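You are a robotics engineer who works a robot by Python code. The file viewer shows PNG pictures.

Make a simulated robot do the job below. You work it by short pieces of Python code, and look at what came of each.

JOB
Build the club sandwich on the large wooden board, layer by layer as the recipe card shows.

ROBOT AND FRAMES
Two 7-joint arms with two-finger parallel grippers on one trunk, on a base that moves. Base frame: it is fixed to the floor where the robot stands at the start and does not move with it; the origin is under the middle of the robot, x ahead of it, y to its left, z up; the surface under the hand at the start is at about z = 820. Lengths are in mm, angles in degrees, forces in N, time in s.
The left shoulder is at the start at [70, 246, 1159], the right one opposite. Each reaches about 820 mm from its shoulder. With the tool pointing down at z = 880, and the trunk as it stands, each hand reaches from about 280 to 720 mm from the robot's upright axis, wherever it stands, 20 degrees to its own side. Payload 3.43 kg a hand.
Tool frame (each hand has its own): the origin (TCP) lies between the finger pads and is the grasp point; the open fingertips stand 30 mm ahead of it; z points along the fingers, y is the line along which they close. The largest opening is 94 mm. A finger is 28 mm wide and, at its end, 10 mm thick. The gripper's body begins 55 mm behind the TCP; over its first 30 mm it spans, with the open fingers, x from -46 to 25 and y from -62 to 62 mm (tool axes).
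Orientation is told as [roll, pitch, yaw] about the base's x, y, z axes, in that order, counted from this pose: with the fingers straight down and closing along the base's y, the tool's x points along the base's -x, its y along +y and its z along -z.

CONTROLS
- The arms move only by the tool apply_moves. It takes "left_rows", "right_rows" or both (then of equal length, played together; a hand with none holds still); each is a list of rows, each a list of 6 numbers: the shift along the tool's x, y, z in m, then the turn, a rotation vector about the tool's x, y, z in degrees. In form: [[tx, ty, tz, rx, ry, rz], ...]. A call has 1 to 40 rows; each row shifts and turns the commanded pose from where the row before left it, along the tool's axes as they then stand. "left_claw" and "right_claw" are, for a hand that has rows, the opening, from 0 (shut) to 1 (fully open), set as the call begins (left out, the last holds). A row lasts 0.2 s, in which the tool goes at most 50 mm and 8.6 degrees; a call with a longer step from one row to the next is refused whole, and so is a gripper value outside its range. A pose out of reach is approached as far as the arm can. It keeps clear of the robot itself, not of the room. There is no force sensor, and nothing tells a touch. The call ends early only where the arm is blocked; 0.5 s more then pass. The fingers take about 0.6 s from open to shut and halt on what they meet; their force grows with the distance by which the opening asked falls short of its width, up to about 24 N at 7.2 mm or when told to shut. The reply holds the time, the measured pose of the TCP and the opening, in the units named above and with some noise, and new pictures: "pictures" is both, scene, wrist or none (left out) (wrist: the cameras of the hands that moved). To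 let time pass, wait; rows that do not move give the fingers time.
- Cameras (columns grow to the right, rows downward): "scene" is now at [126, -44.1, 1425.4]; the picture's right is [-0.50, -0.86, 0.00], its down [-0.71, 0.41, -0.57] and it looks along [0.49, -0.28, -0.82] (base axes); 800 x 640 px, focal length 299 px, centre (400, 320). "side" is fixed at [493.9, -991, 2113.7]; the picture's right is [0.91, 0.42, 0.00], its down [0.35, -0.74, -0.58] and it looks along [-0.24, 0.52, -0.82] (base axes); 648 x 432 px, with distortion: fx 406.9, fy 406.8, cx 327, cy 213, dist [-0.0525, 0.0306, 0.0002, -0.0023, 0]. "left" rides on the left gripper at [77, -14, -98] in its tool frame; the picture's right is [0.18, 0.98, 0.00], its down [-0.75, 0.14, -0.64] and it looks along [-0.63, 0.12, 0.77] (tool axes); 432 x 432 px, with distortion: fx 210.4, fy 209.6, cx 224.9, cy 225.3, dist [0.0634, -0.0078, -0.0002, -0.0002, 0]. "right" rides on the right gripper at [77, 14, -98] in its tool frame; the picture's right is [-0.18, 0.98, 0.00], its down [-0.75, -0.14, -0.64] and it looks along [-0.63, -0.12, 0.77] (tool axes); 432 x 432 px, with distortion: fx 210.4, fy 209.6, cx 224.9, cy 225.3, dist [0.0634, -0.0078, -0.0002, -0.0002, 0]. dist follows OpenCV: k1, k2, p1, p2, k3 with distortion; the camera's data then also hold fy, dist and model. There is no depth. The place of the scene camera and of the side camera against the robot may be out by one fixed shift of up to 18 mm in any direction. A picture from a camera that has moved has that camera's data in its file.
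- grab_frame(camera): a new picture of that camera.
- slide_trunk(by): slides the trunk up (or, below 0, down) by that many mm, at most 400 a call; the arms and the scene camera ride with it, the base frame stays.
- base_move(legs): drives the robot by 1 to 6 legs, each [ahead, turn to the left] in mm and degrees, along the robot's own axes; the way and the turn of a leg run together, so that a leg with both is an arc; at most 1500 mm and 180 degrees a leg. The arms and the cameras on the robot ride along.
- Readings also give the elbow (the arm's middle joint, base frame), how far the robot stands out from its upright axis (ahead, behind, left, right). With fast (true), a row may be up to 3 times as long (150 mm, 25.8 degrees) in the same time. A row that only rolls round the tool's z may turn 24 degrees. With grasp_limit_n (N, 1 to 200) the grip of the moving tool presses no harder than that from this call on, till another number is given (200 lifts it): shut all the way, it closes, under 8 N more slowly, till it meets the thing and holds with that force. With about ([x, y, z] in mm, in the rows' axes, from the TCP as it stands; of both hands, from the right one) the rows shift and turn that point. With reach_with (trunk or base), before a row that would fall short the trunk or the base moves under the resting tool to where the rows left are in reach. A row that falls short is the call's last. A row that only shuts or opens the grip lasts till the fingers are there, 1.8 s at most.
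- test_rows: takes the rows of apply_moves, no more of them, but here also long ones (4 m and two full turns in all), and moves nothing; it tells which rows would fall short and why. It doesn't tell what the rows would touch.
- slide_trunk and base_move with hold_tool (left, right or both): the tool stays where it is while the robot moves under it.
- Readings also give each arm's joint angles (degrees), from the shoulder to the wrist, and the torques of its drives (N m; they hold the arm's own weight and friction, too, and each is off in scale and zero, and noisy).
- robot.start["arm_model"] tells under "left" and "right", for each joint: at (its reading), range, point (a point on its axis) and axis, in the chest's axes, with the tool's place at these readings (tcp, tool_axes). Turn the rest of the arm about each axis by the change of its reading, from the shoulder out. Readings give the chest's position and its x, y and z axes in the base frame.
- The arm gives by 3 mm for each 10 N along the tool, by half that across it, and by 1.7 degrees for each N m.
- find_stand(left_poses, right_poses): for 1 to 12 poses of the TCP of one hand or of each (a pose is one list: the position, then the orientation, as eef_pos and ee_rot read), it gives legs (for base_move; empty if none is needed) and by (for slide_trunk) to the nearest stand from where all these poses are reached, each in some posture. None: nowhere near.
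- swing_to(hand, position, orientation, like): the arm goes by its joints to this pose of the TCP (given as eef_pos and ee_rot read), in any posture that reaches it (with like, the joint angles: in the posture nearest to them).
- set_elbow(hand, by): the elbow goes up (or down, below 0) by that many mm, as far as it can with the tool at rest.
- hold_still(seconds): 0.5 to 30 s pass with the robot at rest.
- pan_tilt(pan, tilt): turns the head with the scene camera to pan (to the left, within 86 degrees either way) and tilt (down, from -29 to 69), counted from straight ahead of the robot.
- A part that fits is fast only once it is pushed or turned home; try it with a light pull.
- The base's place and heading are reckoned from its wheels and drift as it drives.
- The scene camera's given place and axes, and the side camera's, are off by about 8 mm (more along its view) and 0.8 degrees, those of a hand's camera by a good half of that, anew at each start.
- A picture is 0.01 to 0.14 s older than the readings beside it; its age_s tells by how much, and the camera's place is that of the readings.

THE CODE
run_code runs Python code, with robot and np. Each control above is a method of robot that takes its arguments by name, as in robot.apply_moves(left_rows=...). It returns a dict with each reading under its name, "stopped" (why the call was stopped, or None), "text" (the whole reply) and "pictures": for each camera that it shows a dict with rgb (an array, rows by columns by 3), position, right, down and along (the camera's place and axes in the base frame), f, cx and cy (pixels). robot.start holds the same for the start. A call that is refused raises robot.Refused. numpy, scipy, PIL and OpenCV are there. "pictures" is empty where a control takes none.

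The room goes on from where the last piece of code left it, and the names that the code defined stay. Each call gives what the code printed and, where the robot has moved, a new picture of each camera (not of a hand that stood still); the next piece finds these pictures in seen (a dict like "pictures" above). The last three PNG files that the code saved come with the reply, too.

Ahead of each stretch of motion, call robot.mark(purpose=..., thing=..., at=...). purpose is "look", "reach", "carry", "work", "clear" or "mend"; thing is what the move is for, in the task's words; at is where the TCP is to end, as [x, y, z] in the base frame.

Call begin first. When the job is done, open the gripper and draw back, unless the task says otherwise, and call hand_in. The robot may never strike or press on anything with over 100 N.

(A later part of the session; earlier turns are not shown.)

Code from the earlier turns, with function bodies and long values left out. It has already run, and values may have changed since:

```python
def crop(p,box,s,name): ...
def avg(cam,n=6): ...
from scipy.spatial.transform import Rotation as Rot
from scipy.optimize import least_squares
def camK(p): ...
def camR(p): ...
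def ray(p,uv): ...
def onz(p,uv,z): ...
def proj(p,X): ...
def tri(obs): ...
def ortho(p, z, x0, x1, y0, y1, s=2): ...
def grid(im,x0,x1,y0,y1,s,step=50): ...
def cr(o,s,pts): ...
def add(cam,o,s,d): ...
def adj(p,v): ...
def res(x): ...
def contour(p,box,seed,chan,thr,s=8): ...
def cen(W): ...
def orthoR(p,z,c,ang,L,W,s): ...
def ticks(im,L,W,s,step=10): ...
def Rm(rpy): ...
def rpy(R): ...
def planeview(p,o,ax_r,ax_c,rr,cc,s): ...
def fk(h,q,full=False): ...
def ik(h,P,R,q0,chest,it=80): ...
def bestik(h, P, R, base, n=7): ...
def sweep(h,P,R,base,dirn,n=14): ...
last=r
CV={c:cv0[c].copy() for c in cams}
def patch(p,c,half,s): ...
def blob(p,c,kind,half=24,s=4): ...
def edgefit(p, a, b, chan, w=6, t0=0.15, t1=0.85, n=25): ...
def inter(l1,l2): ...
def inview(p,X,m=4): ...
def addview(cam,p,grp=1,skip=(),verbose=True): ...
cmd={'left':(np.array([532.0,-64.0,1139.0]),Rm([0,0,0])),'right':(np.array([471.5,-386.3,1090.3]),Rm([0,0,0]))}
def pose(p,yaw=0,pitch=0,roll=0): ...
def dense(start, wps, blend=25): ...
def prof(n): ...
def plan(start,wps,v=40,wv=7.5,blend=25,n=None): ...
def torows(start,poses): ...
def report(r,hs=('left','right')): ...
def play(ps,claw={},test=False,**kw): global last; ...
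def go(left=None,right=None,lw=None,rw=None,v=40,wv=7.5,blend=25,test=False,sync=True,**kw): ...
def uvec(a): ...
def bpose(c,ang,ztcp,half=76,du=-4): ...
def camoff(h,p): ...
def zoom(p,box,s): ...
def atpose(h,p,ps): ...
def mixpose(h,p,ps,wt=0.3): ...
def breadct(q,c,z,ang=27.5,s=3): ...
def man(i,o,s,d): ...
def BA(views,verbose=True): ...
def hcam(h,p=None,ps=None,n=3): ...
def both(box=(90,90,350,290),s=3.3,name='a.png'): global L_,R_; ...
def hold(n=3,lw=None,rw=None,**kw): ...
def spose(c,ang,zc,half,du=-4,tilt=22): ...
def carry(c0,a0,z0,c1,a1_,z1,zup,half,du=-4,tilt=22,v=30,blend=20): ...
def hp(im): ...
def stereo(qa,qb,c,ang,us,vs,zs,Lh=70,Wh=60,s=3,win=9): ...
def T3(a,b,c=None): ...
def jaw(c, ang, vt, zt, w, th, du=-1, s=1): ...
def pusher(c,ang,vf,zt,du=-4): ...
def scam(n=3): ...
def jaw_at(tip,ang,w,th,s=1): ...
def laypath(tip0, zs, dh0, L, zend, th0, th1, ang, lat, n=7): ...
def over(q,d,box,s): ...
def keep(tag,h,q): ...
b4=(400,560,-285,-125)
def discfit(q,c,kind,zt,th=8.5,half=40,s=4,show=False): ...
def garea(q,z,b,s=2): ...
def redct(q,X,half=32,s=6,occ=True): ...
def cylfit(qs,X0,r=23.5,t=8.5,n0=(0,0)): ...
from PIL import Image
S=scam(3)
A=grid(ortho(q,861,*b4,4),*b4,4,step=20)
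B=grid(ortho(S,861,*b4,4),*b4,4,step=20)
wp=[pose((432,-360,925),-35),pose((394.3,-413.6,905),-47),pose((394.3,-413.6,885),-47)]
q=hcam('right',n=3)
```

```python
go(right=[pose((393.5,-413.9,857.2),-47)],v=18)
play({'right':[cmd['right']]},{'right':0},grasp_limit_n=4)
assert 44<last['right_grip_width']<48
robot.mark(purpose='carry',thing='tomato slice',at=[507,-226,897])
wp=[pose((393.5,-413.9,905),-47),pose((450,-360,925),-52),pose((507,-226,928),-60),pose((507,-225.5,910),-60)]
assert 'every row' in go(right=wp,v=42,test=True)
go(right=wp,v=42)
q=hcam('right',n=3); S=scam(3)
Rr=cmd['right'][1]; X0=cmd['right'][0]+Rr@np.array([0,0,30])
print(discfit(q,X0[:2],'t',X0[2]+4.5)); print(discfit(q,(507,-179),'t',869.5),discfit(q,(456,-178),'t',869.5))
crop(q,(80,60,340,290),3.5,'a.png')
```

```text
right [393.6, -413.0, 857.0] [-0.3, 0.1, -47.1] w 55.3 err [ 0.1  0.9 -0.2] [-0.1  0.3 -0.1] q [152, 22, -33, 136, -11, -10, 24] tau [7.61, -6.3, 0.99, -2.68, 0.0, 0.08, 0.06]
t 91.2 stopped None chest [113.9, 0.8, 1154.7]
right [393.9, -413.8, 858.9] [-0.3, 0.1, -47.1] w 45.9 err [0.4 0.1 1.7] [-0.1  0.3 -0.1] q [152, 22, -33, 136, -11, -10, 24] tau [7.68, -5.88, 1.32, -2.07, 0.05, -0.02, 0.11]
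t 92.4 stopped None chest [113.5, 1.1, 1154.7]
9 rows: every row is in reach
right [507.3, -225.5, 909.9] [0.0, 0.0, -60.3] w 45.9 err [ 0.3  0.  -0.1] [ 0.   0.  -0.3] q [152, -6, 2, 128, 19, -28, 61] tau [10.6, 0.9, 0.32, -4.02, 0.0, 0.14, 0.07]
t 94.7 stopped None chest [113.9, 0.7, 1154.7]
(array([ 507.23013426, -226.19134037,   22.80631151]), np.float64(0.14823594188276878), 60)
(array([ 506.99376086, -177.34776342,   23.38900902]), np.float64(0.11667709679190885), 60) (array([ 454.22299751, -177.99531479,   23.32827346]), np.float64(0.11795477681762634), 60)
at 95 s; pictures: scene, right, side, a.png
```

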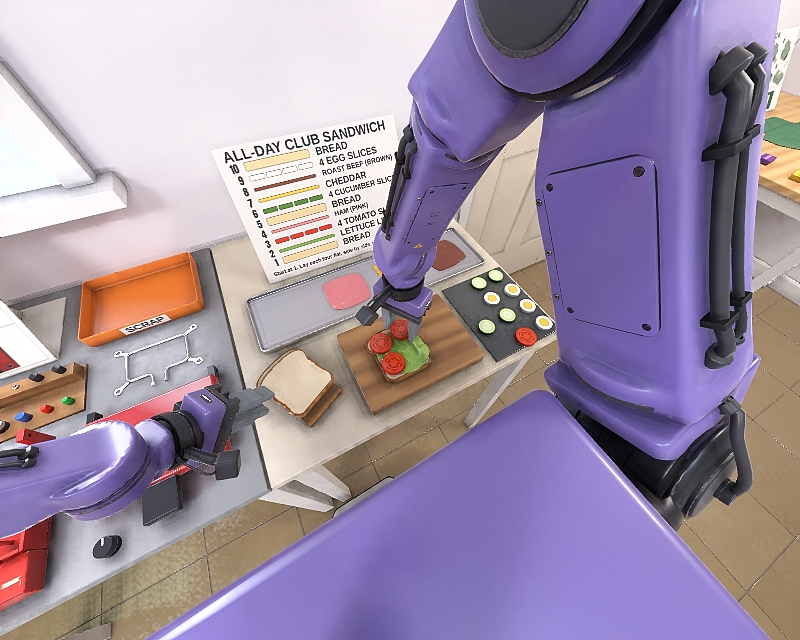

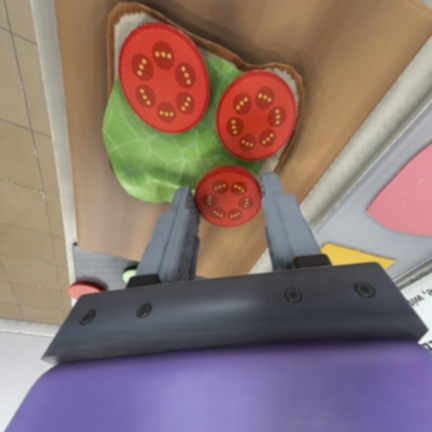

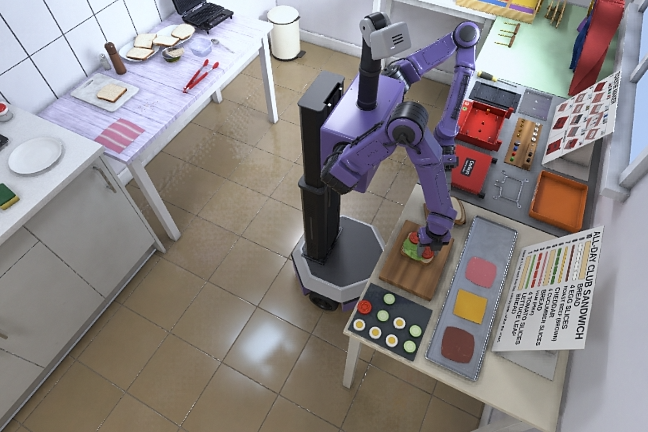

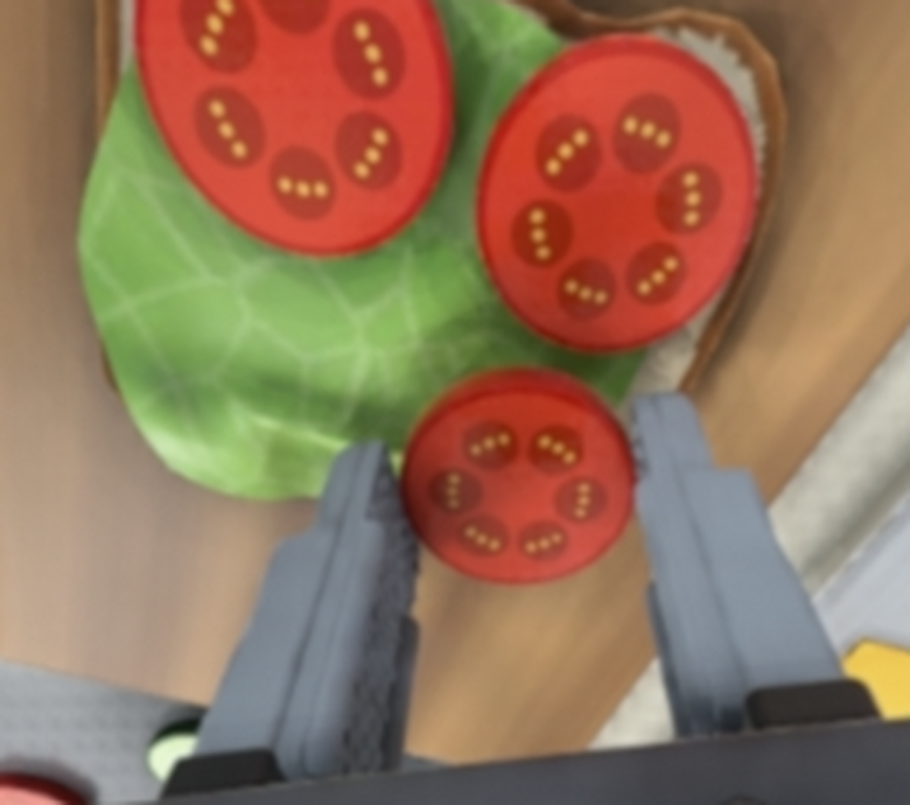

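```python
crop(q,(180,150,280,240),9,'a.png')
# seed pattern gives the top face: fit ellipse via the seeds
im=q['rgb'].astype(float); y=(im[...,1]>95)&(im[...,0]>150)&(im[...,2]<80)
from scipy import ndimage as ndi
m=np.zeros_like(y); m[175:222,203:255]=1
lab,n=ndi.label(ndi.binary_dilation(y&(m>0),iterations=1)); cs=np.array(ndi.center_of_mass(im[...,1]-50,lab,range(1,n+1)))[:,::-1]; print(cs)
crop(S,(360,290,440,390),8,'b.png')
```

```text
[[223.43037975 185.00949367]
 [239.05337243 187.92258065]
 [219.38934426 186.34631148]
 [215.52312139 187.99710983]
 [245.88434343 202.47575758]
 [217.93961039 213.71818182]
 [234.38       214.97944444]
 [254.13100437 216.13100437]
 [250.09656925 219.79796696]
 [205.91497976 221.13360324]]
at 95 s; pictures: a.png, b.png
```

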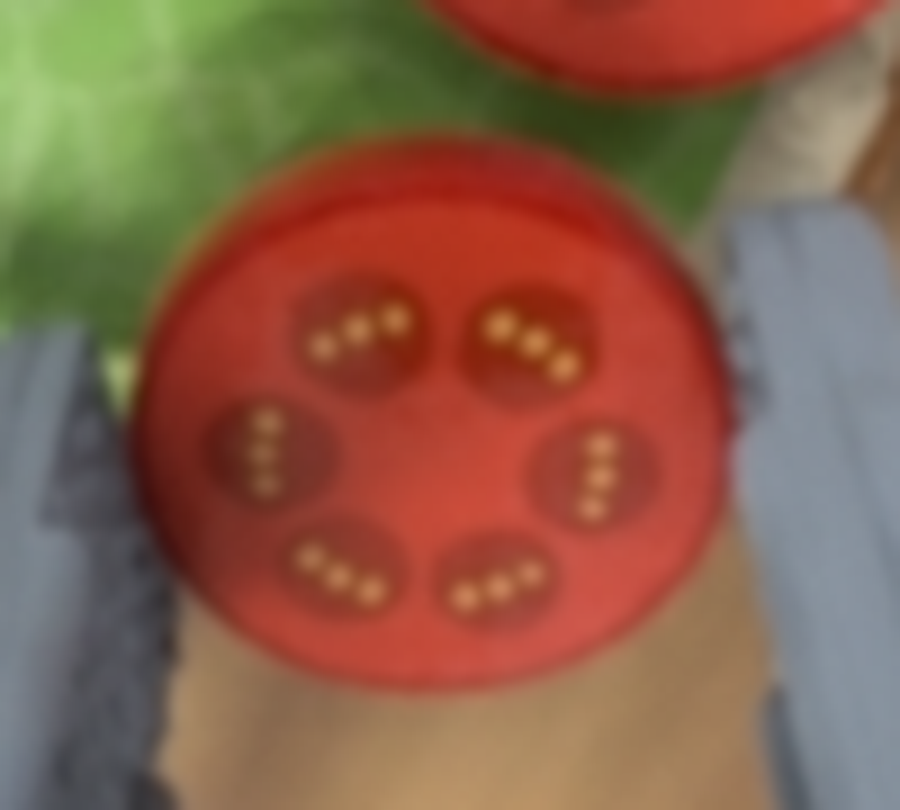

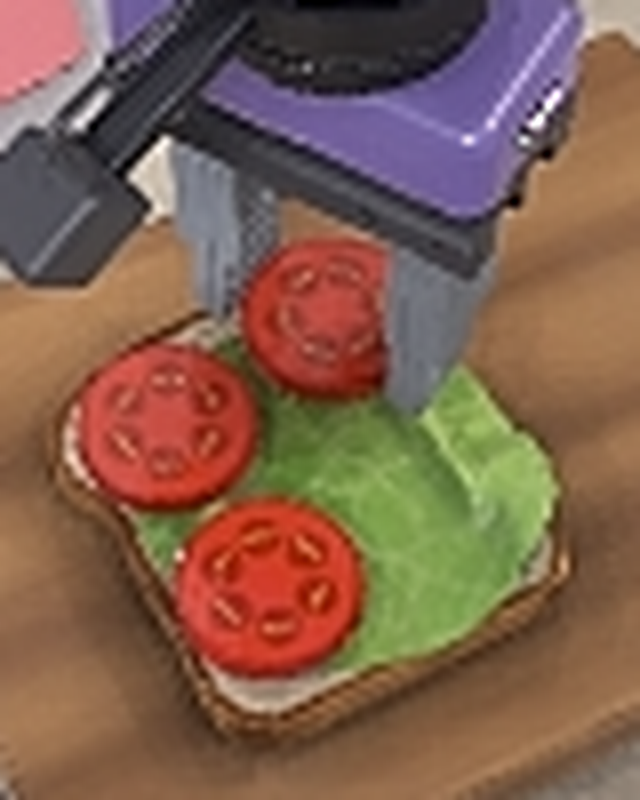

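```python
def hexfit(q,uv,X0,rho=None):
    def P(x):
        R=Rot.from_rotvec([x[3],x[4],0],degrees=True).as_matrix(); a=np.radians(x[5]-60*np.arange(6))
        r=rho or x[2]; z=x[2] if rho else X0[2]
        return np.c_[r*np.cos(a),r*np.sin(a),np.zeros(6)]@R.T+[x[0],x[1],z]
    best=None
    for a0 in range(0,360,60):
        so=least_squares(lambda x:(proj(q,P(x))-uv).ravel(),[X0[0],X0[1],X0[2] if rho else 13,0,0,a0])
        if best is None or so.cost<best.cost: best=so
    return best.x.round(2),Rot.from_rotvec([best.x[3],best.x[4],0],degrees=True).as_matrix()[:,2].round(3),np.sqrt(2*best.cost/12).round(2)
uv1=(np.array([(567,152),(648,131),(692,198),(657,275),(586,293),(539,236)])+.5)/3.5-.5+[80,60]
print(hexfit(q,uv1,(507,-177,869.5)))
rho=hexfit(q,uv1,(507,-177,869.5))[0][2]
uv=(np.array([(358,329),(535,343),(600,477),(500,588),(340,577),(263,453)])+.5)/9-.5+[180,150]
print(hexfit(q,uv,(507,-226,884),rho))
```

```text
(array([ 5.0715e+02, -1.7740e+02,  1.2950e+01,  3.4000e-01,  3.5100e+00,
        1.5124e+02]), array([ 0.061, -0.006,  0.998]), np.float64(0.08))
(array([ 5.0734e+02, -2.2652e+02,  8.8399e+02, -2.7000e-01, -1.9000e-01,
        1.3459e+02]), array([-0.003,  0.005,  1.   ]), np.float64(0.03))
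at 95 s; pictures: none, as the robot has not moved
```

```python
go(right=[pose((506.6,-225.0,904),-60),pose((506.4,-226.6,897.0),-60)],v=7,blend=3)
q=hcam('right',n=3); S=scam(3)
crop(q,(80,60,340,290),3.5,'a.png'); crop(S,(360,290,440,390),8,'b.png')
print(discfit(q,(507,-179),'t',869.5),discfit(q,(456,-178),'t',869.5))
```

```text
right [507.3, -227.0, 897.9] [-0.2, 0.1, -60.1] w 45.9 err [ 0.9 -0.4  0.9] [-0.   0.2 -0.1] q [149, -6, 2, 128, 18, -25, 60] tau [9.94, 0.96, 0.56, -3.47, 0.05, 0.12, 0.05]
t 95.4 stopped None chest [113.5, 1.3, 1154.8]
(array([ 507.30964971, -178.41167231,   23.31715214]), np.float64(0.12813016942317468), 60) (array([ 454.61314358, -178.79358507,   23.30898833]), np.float64(0.12797429531013194), 60)
at 96 s; pictures: scene, right, side, a.png, b.png
```

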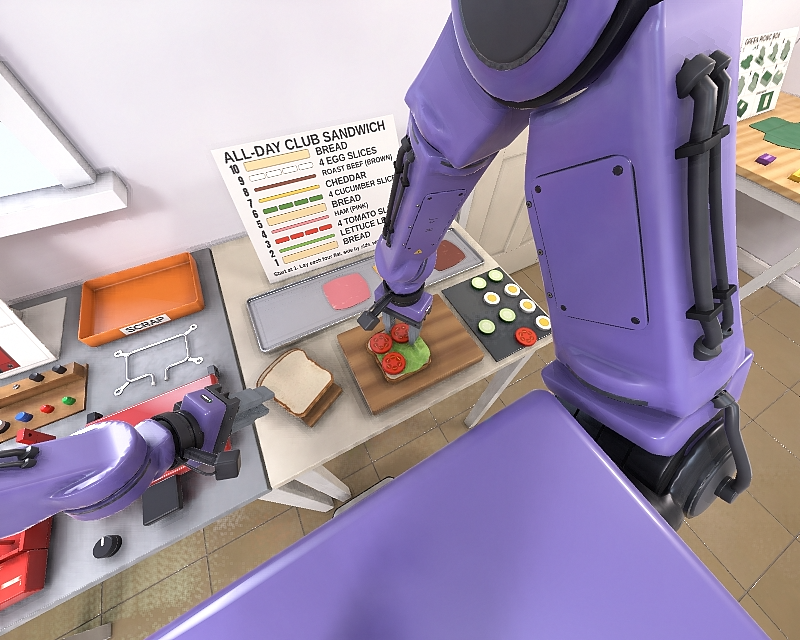

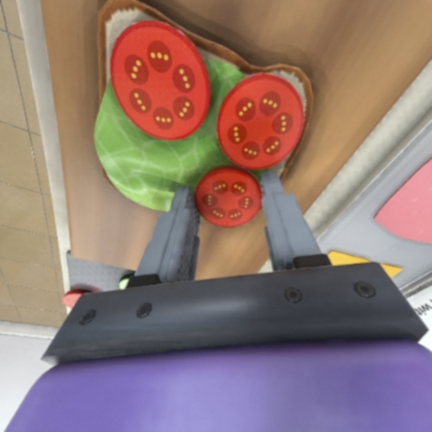

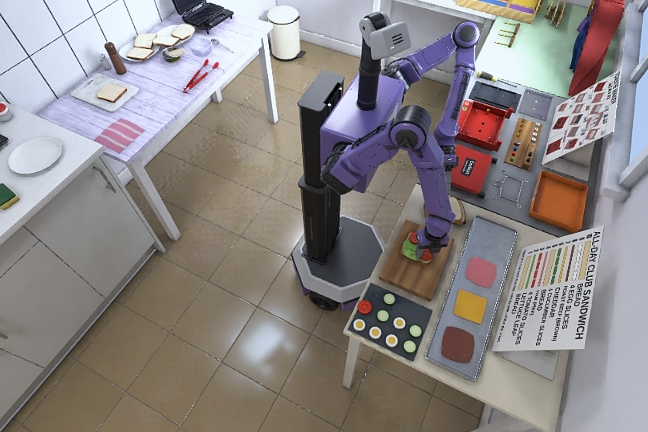

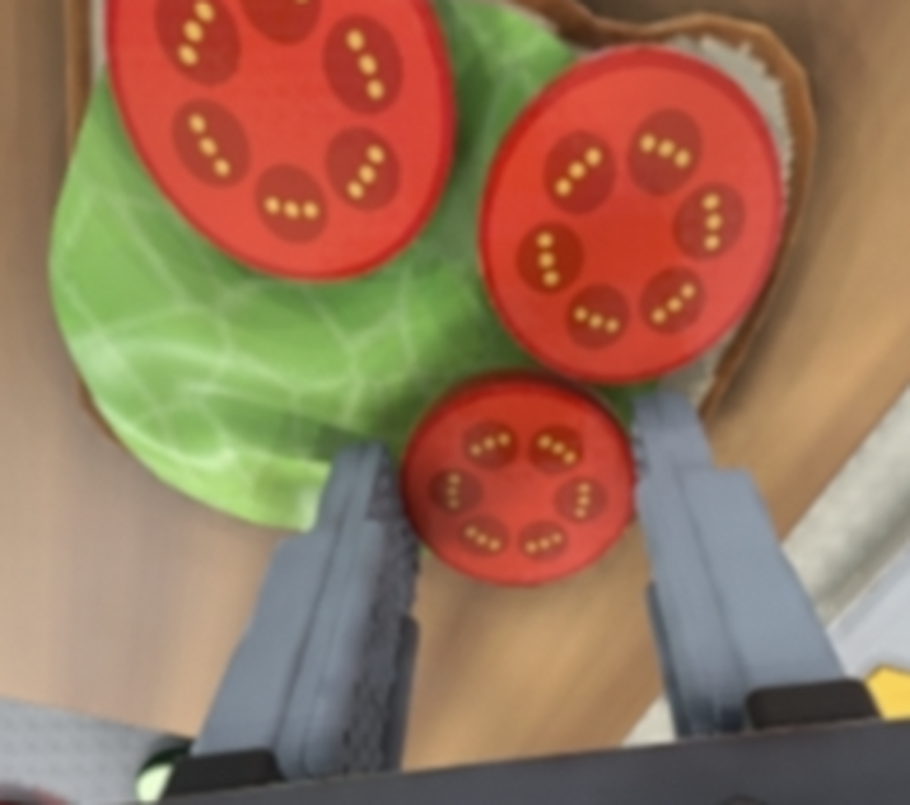

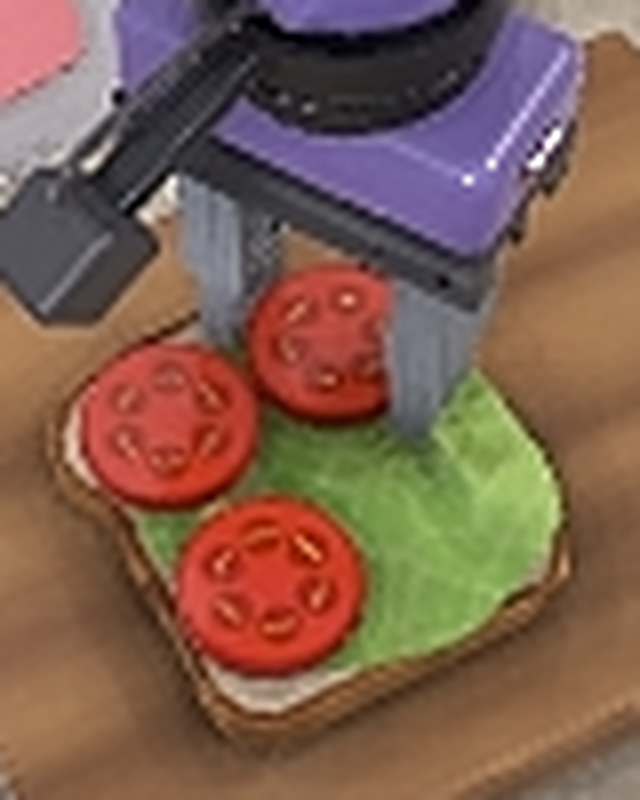

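```python
robot.mark(purpose='clear',thing='tomato slice',at=[506.4,-226.6,925])
wp=[pose((506.2,-226.4,930),-60),pose((465,-365,930),-5),pose((378.8,-482.8,915),50),pose((378.8,-482.8,885),50)]
assert 'every row' in go(right=wp,v=45,wv=8.2,test=True)
play({'right':[pose((506.2,-226.4,895.8),-60)]*3},{'right':54},grasp_limit_n=200)
robot.mark(purpose='reach',thing='tomato slice',at=[378.8,-482.8,857.3])
go(right=wp,v=45,wv=8.2,rw=55)
q=hcam('right',n=3); S=scam(3)
print(discfit(q,(382,-479),'t',832))
for c in [(507,-178),(456,-178),(507,-227)]: print(discfit(S,c,'t',869.5))
crop(q,(100,90,340,290),3.5,'a.png')
Image.fromarray(grid(ortho(S,861,*b4,4),*b4,4,step=20)).save('b.png')
```

```text
17 rows: every row is in reach
right [506.6, -226.1, 895.8] [-0.2, 0.1, -60.1] w 53.6 err [0.4 0.3 0. ] [-0.   0.2 -0.1] q [149, -6, 2, 128, 18, -25, 60] tau [11.15, 0.75, 0.46, -3.86, 0.12, 0.08, 0.09]
t 96.7 stopped None chest [113.6, 1.1, 1154.7]
right [378.0, -483.2, 884.8] [0.2, 0.2, 49.7] w 55.0 err [-0.8 -0.4 -0.2] [-0.   0.3 -0.3] q [164, 28, -46, 131, -16, -22, -76] tau [5.63, -10.12, 1.85, -3.2, 0.13, 0.12, 0.09]
t 100.8 stopped None chest [113.5, 1.1, 1154.3]
(array([ 383.01092901, -477.22274417,   23.11068532]), np.float64(0.22602587302565347), 60)
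(array([ 509.27538749, -177.72316645,   22.27699011]), np.float64(0.6862226567491021), 60)
(array([ 456.46461551, -177.85852531,   22.38797032]), np.float64(0.550397116699159), 60)
(array([ 506.45340124, -226.00350189,   24.58865544]), np.float64(4.2792321061386165), 18)
at 101 s; pictures: scene, right, side, a.png, b.png
```

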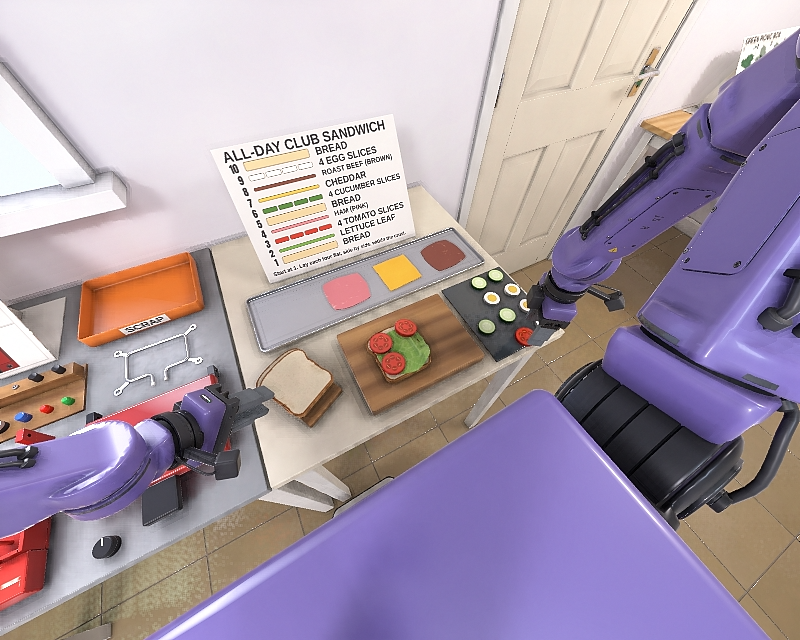

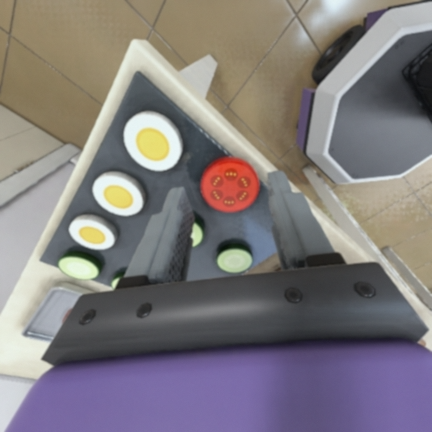

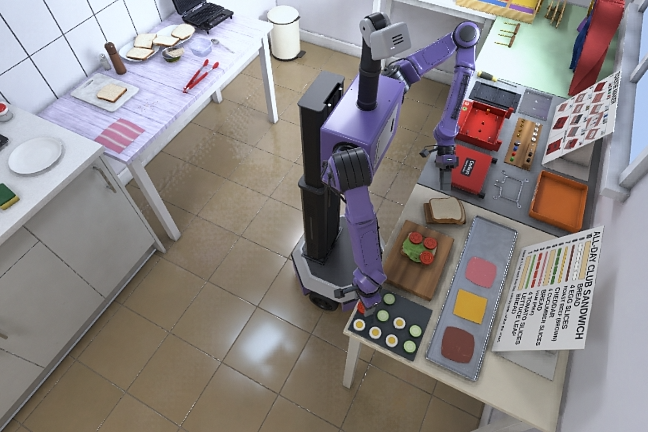

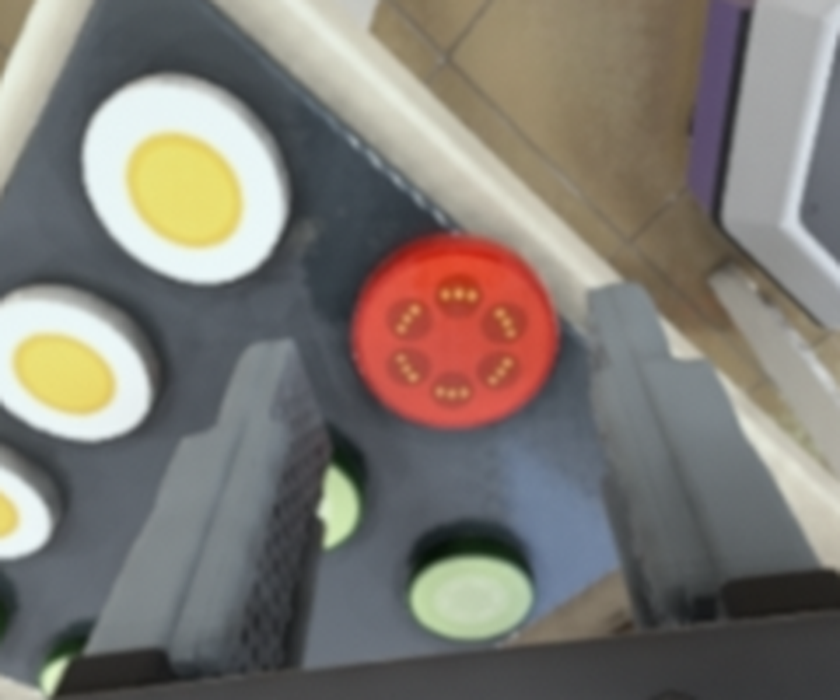

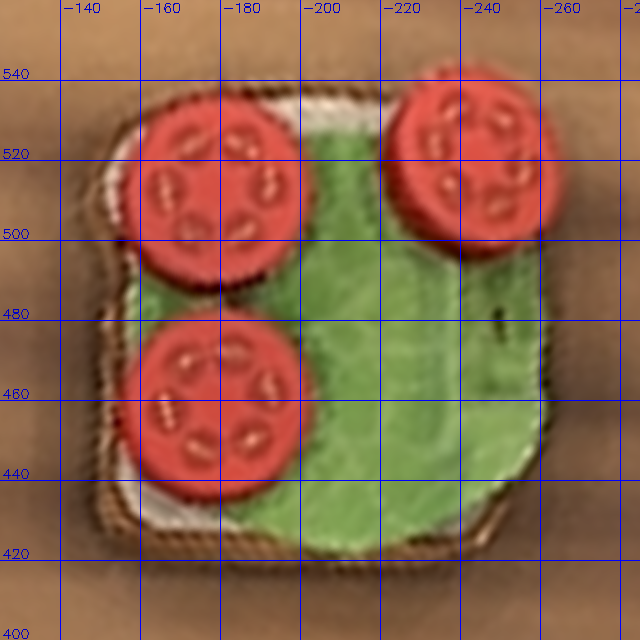

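```python
S=scam(8); D=adj(avg('side',8),CV['side']); Lq=hcam('left',n=6)
crop(S,(360,305,445,390),10,'a.png'); crop(D,(395,225,445,275),16,'b.png'); Image.fromarray(Lq['rgb']).resize((864,864)).save('c.png')
```

```text
at 101 s; pictures: a.png, b.png, c.png
```

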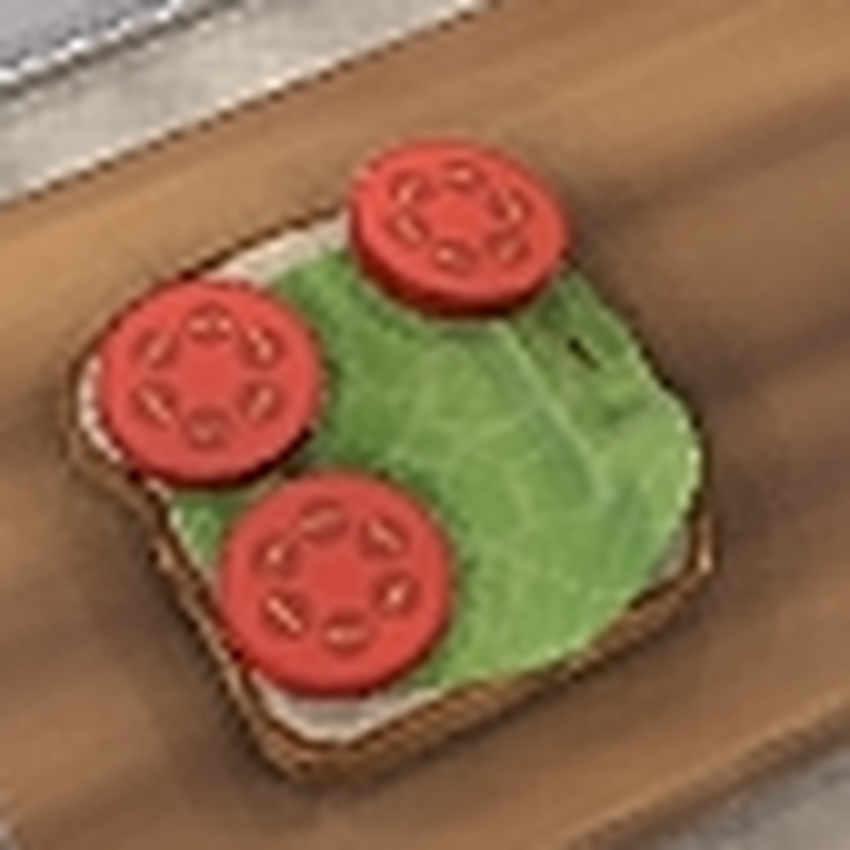

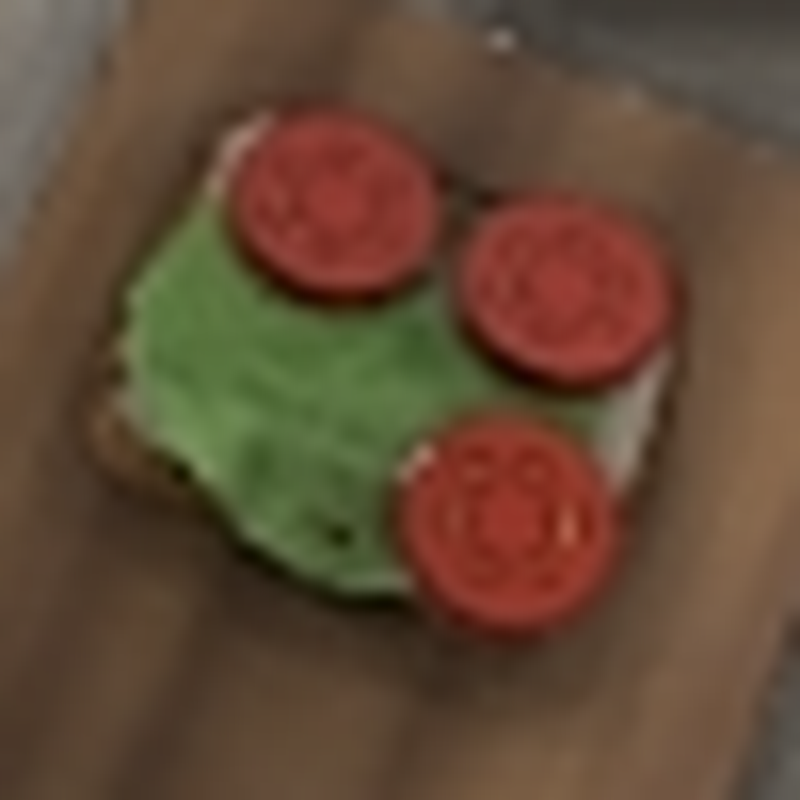

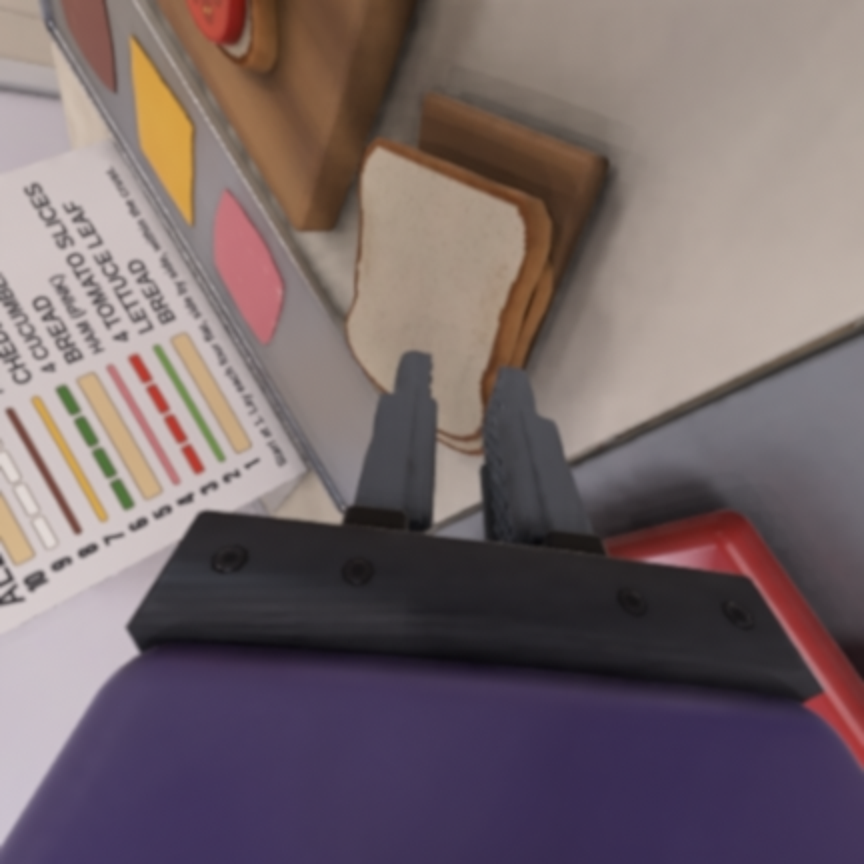

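```python
uvS=(np.array([(463,177),(513,207),(507,250),(456,257),(408,229),(411,187)])+.5)/10-.5+[360,305]
for z in (866,870,874): print(hexfit(S,uvS,(515,-240,z)))
print(tri([S,D],[uvS.mean(0),(np.array([512,522])+.5)/16-.5+[395,225]]) if True else '')
uvS2=(np.array([(211,323),(262,345),(262,402),(208,428),(156,405),(157,350)])+.5)/10-.5+[360,305]
print(tri([S,D],[uvS2.mean(0),(np.array([568,283])+.5)/16-.5+[395,225]]), hexfit(S,uvS2,(508,-178,869.5)))
uvS3=(np.array([(325,521),(385,537),(397,595),(346,633),(285,615),(277,555)])+.5)/10-.5+[360,305]
print(tri([S,D],[uvS3.mean(0),(np.array([337,201])+.5)/16-.5+[395,225]]), hexfit(S,uvS3,(456,-178,869.5)))
```

```text
(array([ 518.04, -243.06,   12.71,   15.25,    5.33,  323.82]), array([ 0.092, -0.263,  0.961]), np.float64(0.11))
(array([ 515.87, -241.6 ,   12.62,   15.25,    5.33,  323.82]), array([ 0.092, -0.263,  0.961]), np.float64(0.11))
(array([ 513.7 , -240.14,   12.52,   15.25,    5.33,  -36.18]), array([ 0.092, -0.263,  0.961]), np.float64(0.11))
Traceback (most recent call last):
  File "code80", line 3, in <module>
    print(tri([S,D],[uvS.mean(0),(np.array([512,522])+.5)/16-.5+[395,225]]) if True else '')
          ~~~^^^^^^^^^^^^^^^^^^^^^^^^^^^^^^^^^^^^^^^^^^^^^^^^^^^^^^^^^^^^^^
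TypeError: tri() takes 1 positional argument but 2 were given
at 101 s; pictures: none, as the robot has not moved
```

```python
uvS2=(np.array([(211,323),(262,345),(262,402),(208,428),(156,405),(157,350)])+.5)/10-.5+[360,305]
uvS3=(np.array([(325,521),(385,537),(397,595),(346,633),(285,615),(277,555)])+.5)/10-.5+[360,305]
for a,b in ((uvS,(512,522)),(uvS2,(568,283)),(uvS3,(337,201))):
    print(tri([(S,a.mean(0)),(D,(np.array(b)+.5)/16-.5+[395,225])]))
print(hexfit(S,uvS2,(508,-178,869.5)),hexfit(S,uvS3,(456,-178,869.5)))
```

```text
[ 514.60371318 -240.47406677  872.70070058]
[ 507.9896569  -176.73221641  871.03489556]
[ 455.30434503 -177.22992335  870.89443986]
(array([ 508.26, -177.38,   12.51,   -4.07,    0.87,  -29.28]), array([0.015, 0.071, 0.997]), np.float64(0.09)) (array([ 456.01, -177.59,   12.65,   -2.28,    2.07,  339.78]), array([0.036, 0.04 , 0.999]), np.float64(0.09))
at 101 s; pictures: none, as the robot has not moved
```

```python
tc=np.array([382.8,-477.6]); u50=uvec(50)[0][:2]
pk=tc-5*u50
go(right=[pose((*pk,857.2),50)],v=18)
play({'right':[cmd['right']]},{'right':0},grasp_limit_n=4)
assert 44<last['right_grip_width']<48
pl=np.array([454.5,-226.3])-5*uvec(47)[0][:2]
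robot.mark(purpose='carry',thing='tomato slice',at=[*pl,898])
wp=[pose((*pk,912),50),pose((445,-370,925),48),pose((*pl,925),47),pose((*pl,914),47)]
assert 'every row' in go(right=wp,v=42,test=True)
go(right=wp,v=42)
q=hcam('right',n=4); S=scam(3)
Rr=cmd['right'][1]; X0=cmd['right'][0]+Rr@np.array([-5,0,30])
print(discfit(q,X0[:2],'t',X0[2]+4.0)); print(discfit(q,(456,-178),'t',869.5))
crop(q,(90,100,340,290),4,'a.png')
```

```text
right [379.4, -482.5, 856.8] [0.4, 0.2, 49.7] w 55.0 err [-0.2 -1.1 -0.4] [ 0.1  0.4 -0.3] q [158, 32, -44, 129, -18, -17, -76] tau [6.36, -9.16, 1.89, -3.06, 0.01, 0.1, 0.12]
t 101.5 stopped None chest [113.9, 0.7, 1154.3]
right [379.4, -482.3, 856.9] [0.4, 0.2, 49.7] w 46.0 err [-0.2 -0.9 -0.3] [ 0.1  0.4 -0.3] q [158, 32, -44, 129, -18, -17, -76] tau [6.52, -10.13, 1.76, -2.99, 0.07, 0.09, 0.14]
t 103.0 stopped None chest [113.5, 1.0, 1154.3]
10 rows: every row is in reach
right [452.1, -230.6, 912.7] [0.0, 0.0, 47.2] w 46.0 err [ 1.  -0.6 -1.3] [0.  0.  0.2] q [158, -2, 3, 140, 6, -21, -39] tau [9.39, 0.41, 1.26, -4.04, 0.18, 0.0, 0.1]
t 105.5 stopped None chest [113.9, 0.9, 1154.3]
(array([ 455.7801827 , -225.2572616 ,   23.11144005]), np.float64(0.18612903496196154), 58)
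(array([ 454.39403324, -176.01933959,   24.28918617]), np.float64(0.2418471133732325), 21)
at 106 s; pictures: scene, right, side, a.png
```

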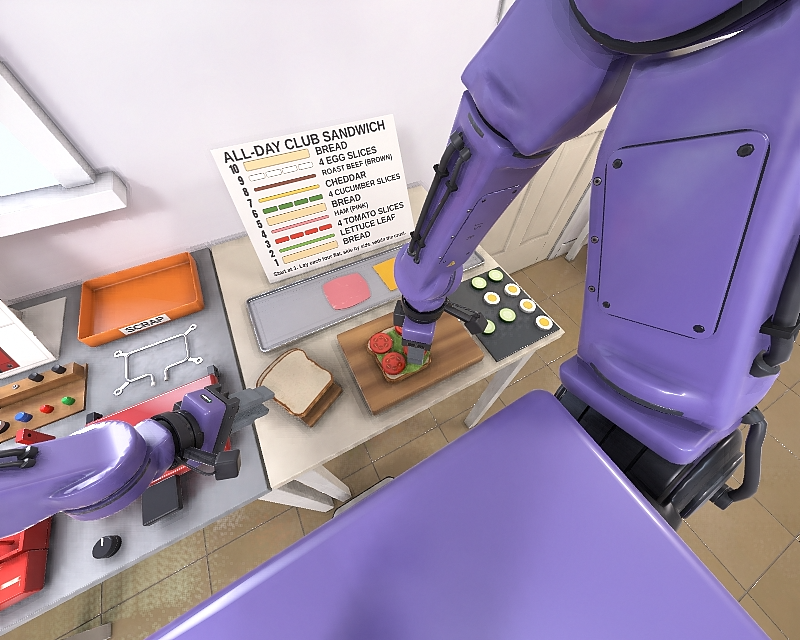

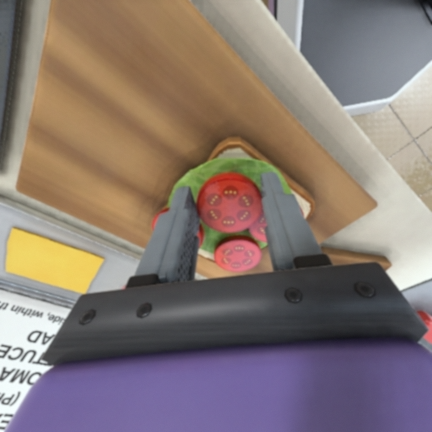

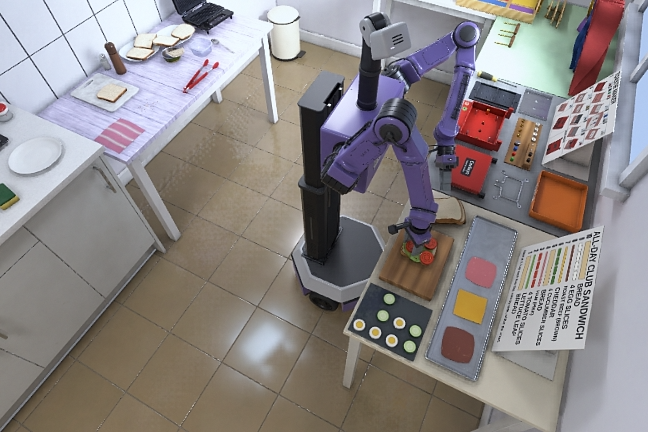

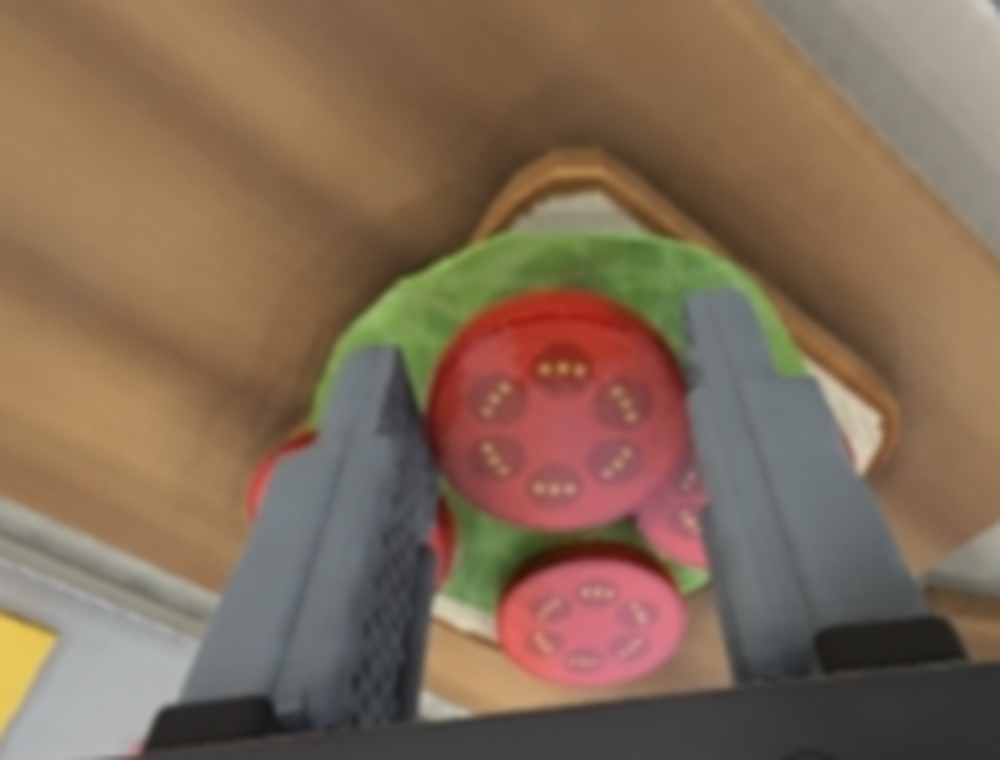

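```python
pl=cmd['right'][0][:2]+[-2.2,-0.4]
go(right=[pose((*pl,897.3),47)],v=10)
q=hcam('right',n=2); crop(q,(90,100,340,290),4,'a.png')
robot.mark(purpose='clear',thing='tomato slice',at=[*pl,925])
play({'right':[cmd['right']]},{'right':53},grasp_limit_n=200)
q=hcam('right',n=2); crop(q,(90,100,340,290),4,'b.png')
```

```text
right [448.2, -230.8, 898.1] [0.0, 0.1, 46.7] w 46.0 err [-0.7 -0.4  0.8] [-0.1  0.1 -0.3] q [155, -2, 3, 140, 6, -17, -40] tau [9.64, -0.27, 0.84, -2.86, 0.15, -0.07, 0.13]
t 106.5 stopped None chest [113.5, 1.2, 1154.3]
right [448.2, -230.8, 898.1] [0.0, 0.2, 46.7] w 53.0 err [-0.7 -0.4  0.8] [-0.1  0.1 -0.3] q [155, -2, 3, 140, 6, -17, -40] tau [8.93, -0.12, 1.11, -3.33, 0.07, 0.03, 0.07]
t 107.0 stopped None chest [113.5, 1.1, 1154.3]
at 107 s; pictures: scene, right, side, a.png, b.png
```

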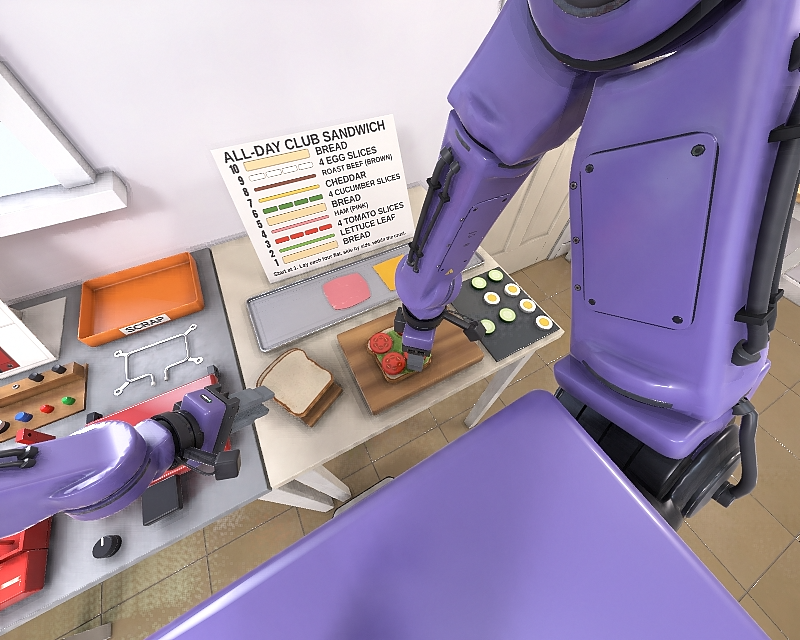

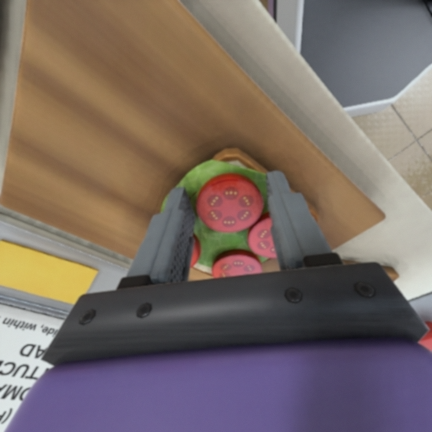

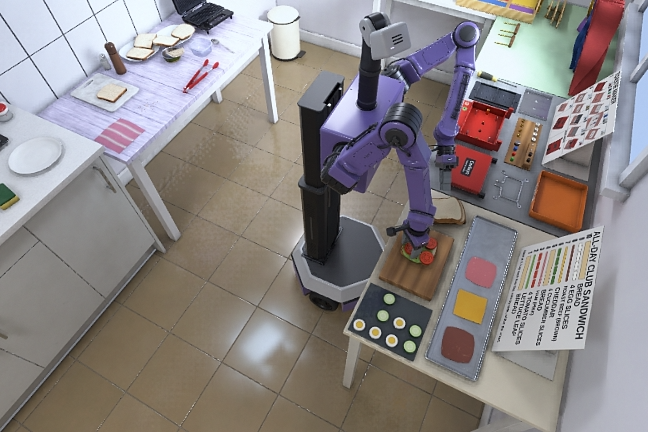

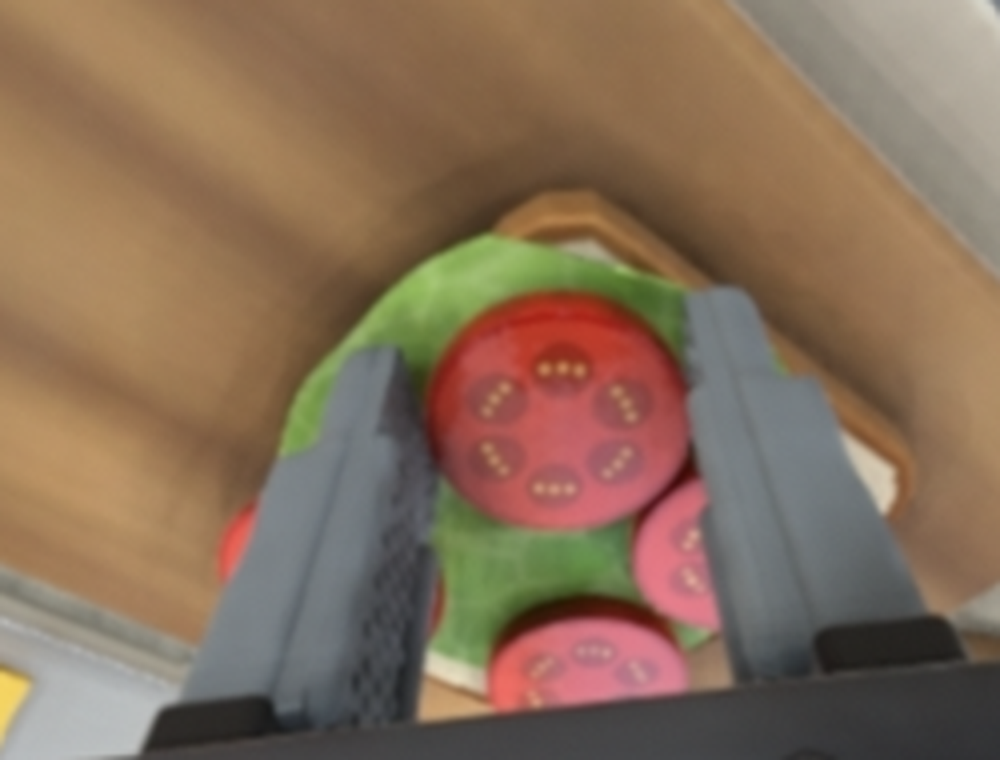

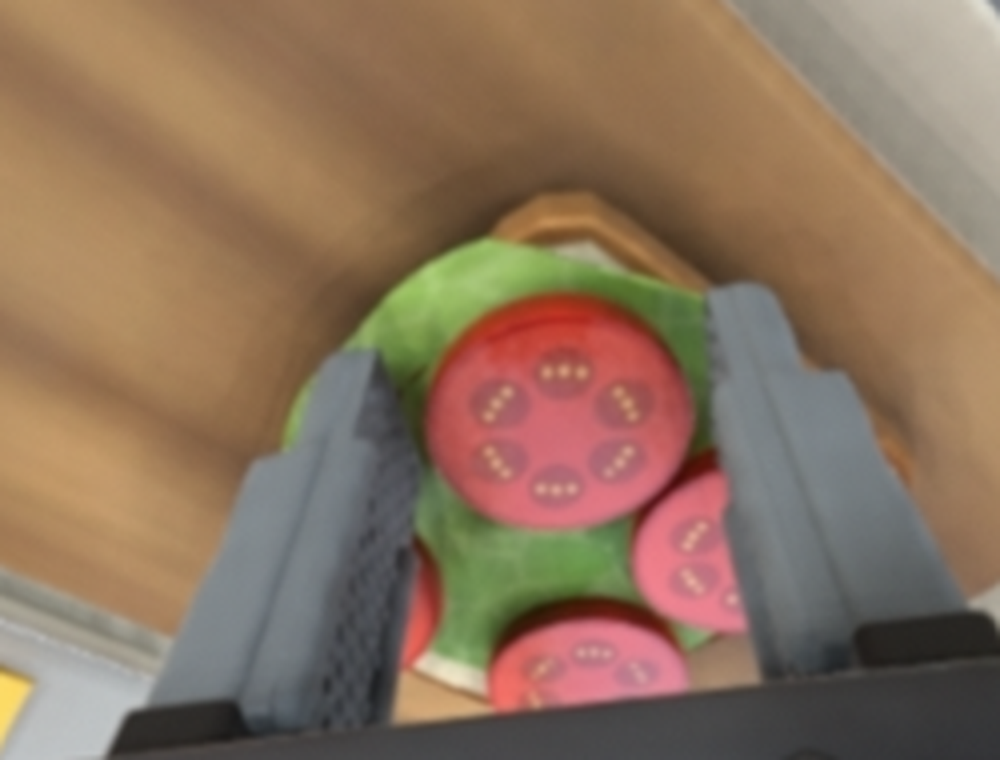

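```python
def alignR(n,yaw):
    n=np.array(n,float); n/=np.linalg.norm(n); ax=np.cross([0,0,1.],n); a=np.arcsin(np.linalg.norm(ax))
    return Rot.from_rotvec(ax/(np.linalg.norm(ax)+1e-12)*a).as_matrix()@Rm([0,0,yaw])
n3=np.array([0.092,-0.263,0.961]); R3=alignR(n3,-48); T3=np.array([515,-241,871.5])
g3=T3-R3@np.array([5,0,26.])
robot.mark(purpose='mend',thing='tomato slice',at=list(g3))
wp=[pose((*pl,935),47),(g3+32*n3+[0,0,6],alignR(n3*0.7+[0,0,0.3],-30)),(g3+22*n3,R3)]
ps=[pose((*pl,905),47),pose((*pl,917),47)]+plan(pose((*pl,917),47),wp,v=40,wv=8.2,blend=12)
assert 'every row' in play({'right':ps},test=True)
play({'right':ps},{'right':55})
q=hcam('right',n=4); S=scam(3)
crop(q,(90,60,340,290),4,'a.png'); crop(S,(360,305,445,390),8,'b.png')
```

```text
16 rows: every row is in reach
right [524.6, -257.5, 917.2] [6.2, 15.2, -47.5] w 55.1 err [ 1.9 -0.3  0.9] [ 0.1  0.3 -0.3] q [146, -2, -11, 119, 47, -48, 23] tau [11.7, -0.69, -0.21, -4.66, 0.26, -0.19, 0.12]
t 110.6 stopped None chest [113.7, 1.0, 1154.8]
at 111 s; pictures: scene, right, side, a.png, b.png
```

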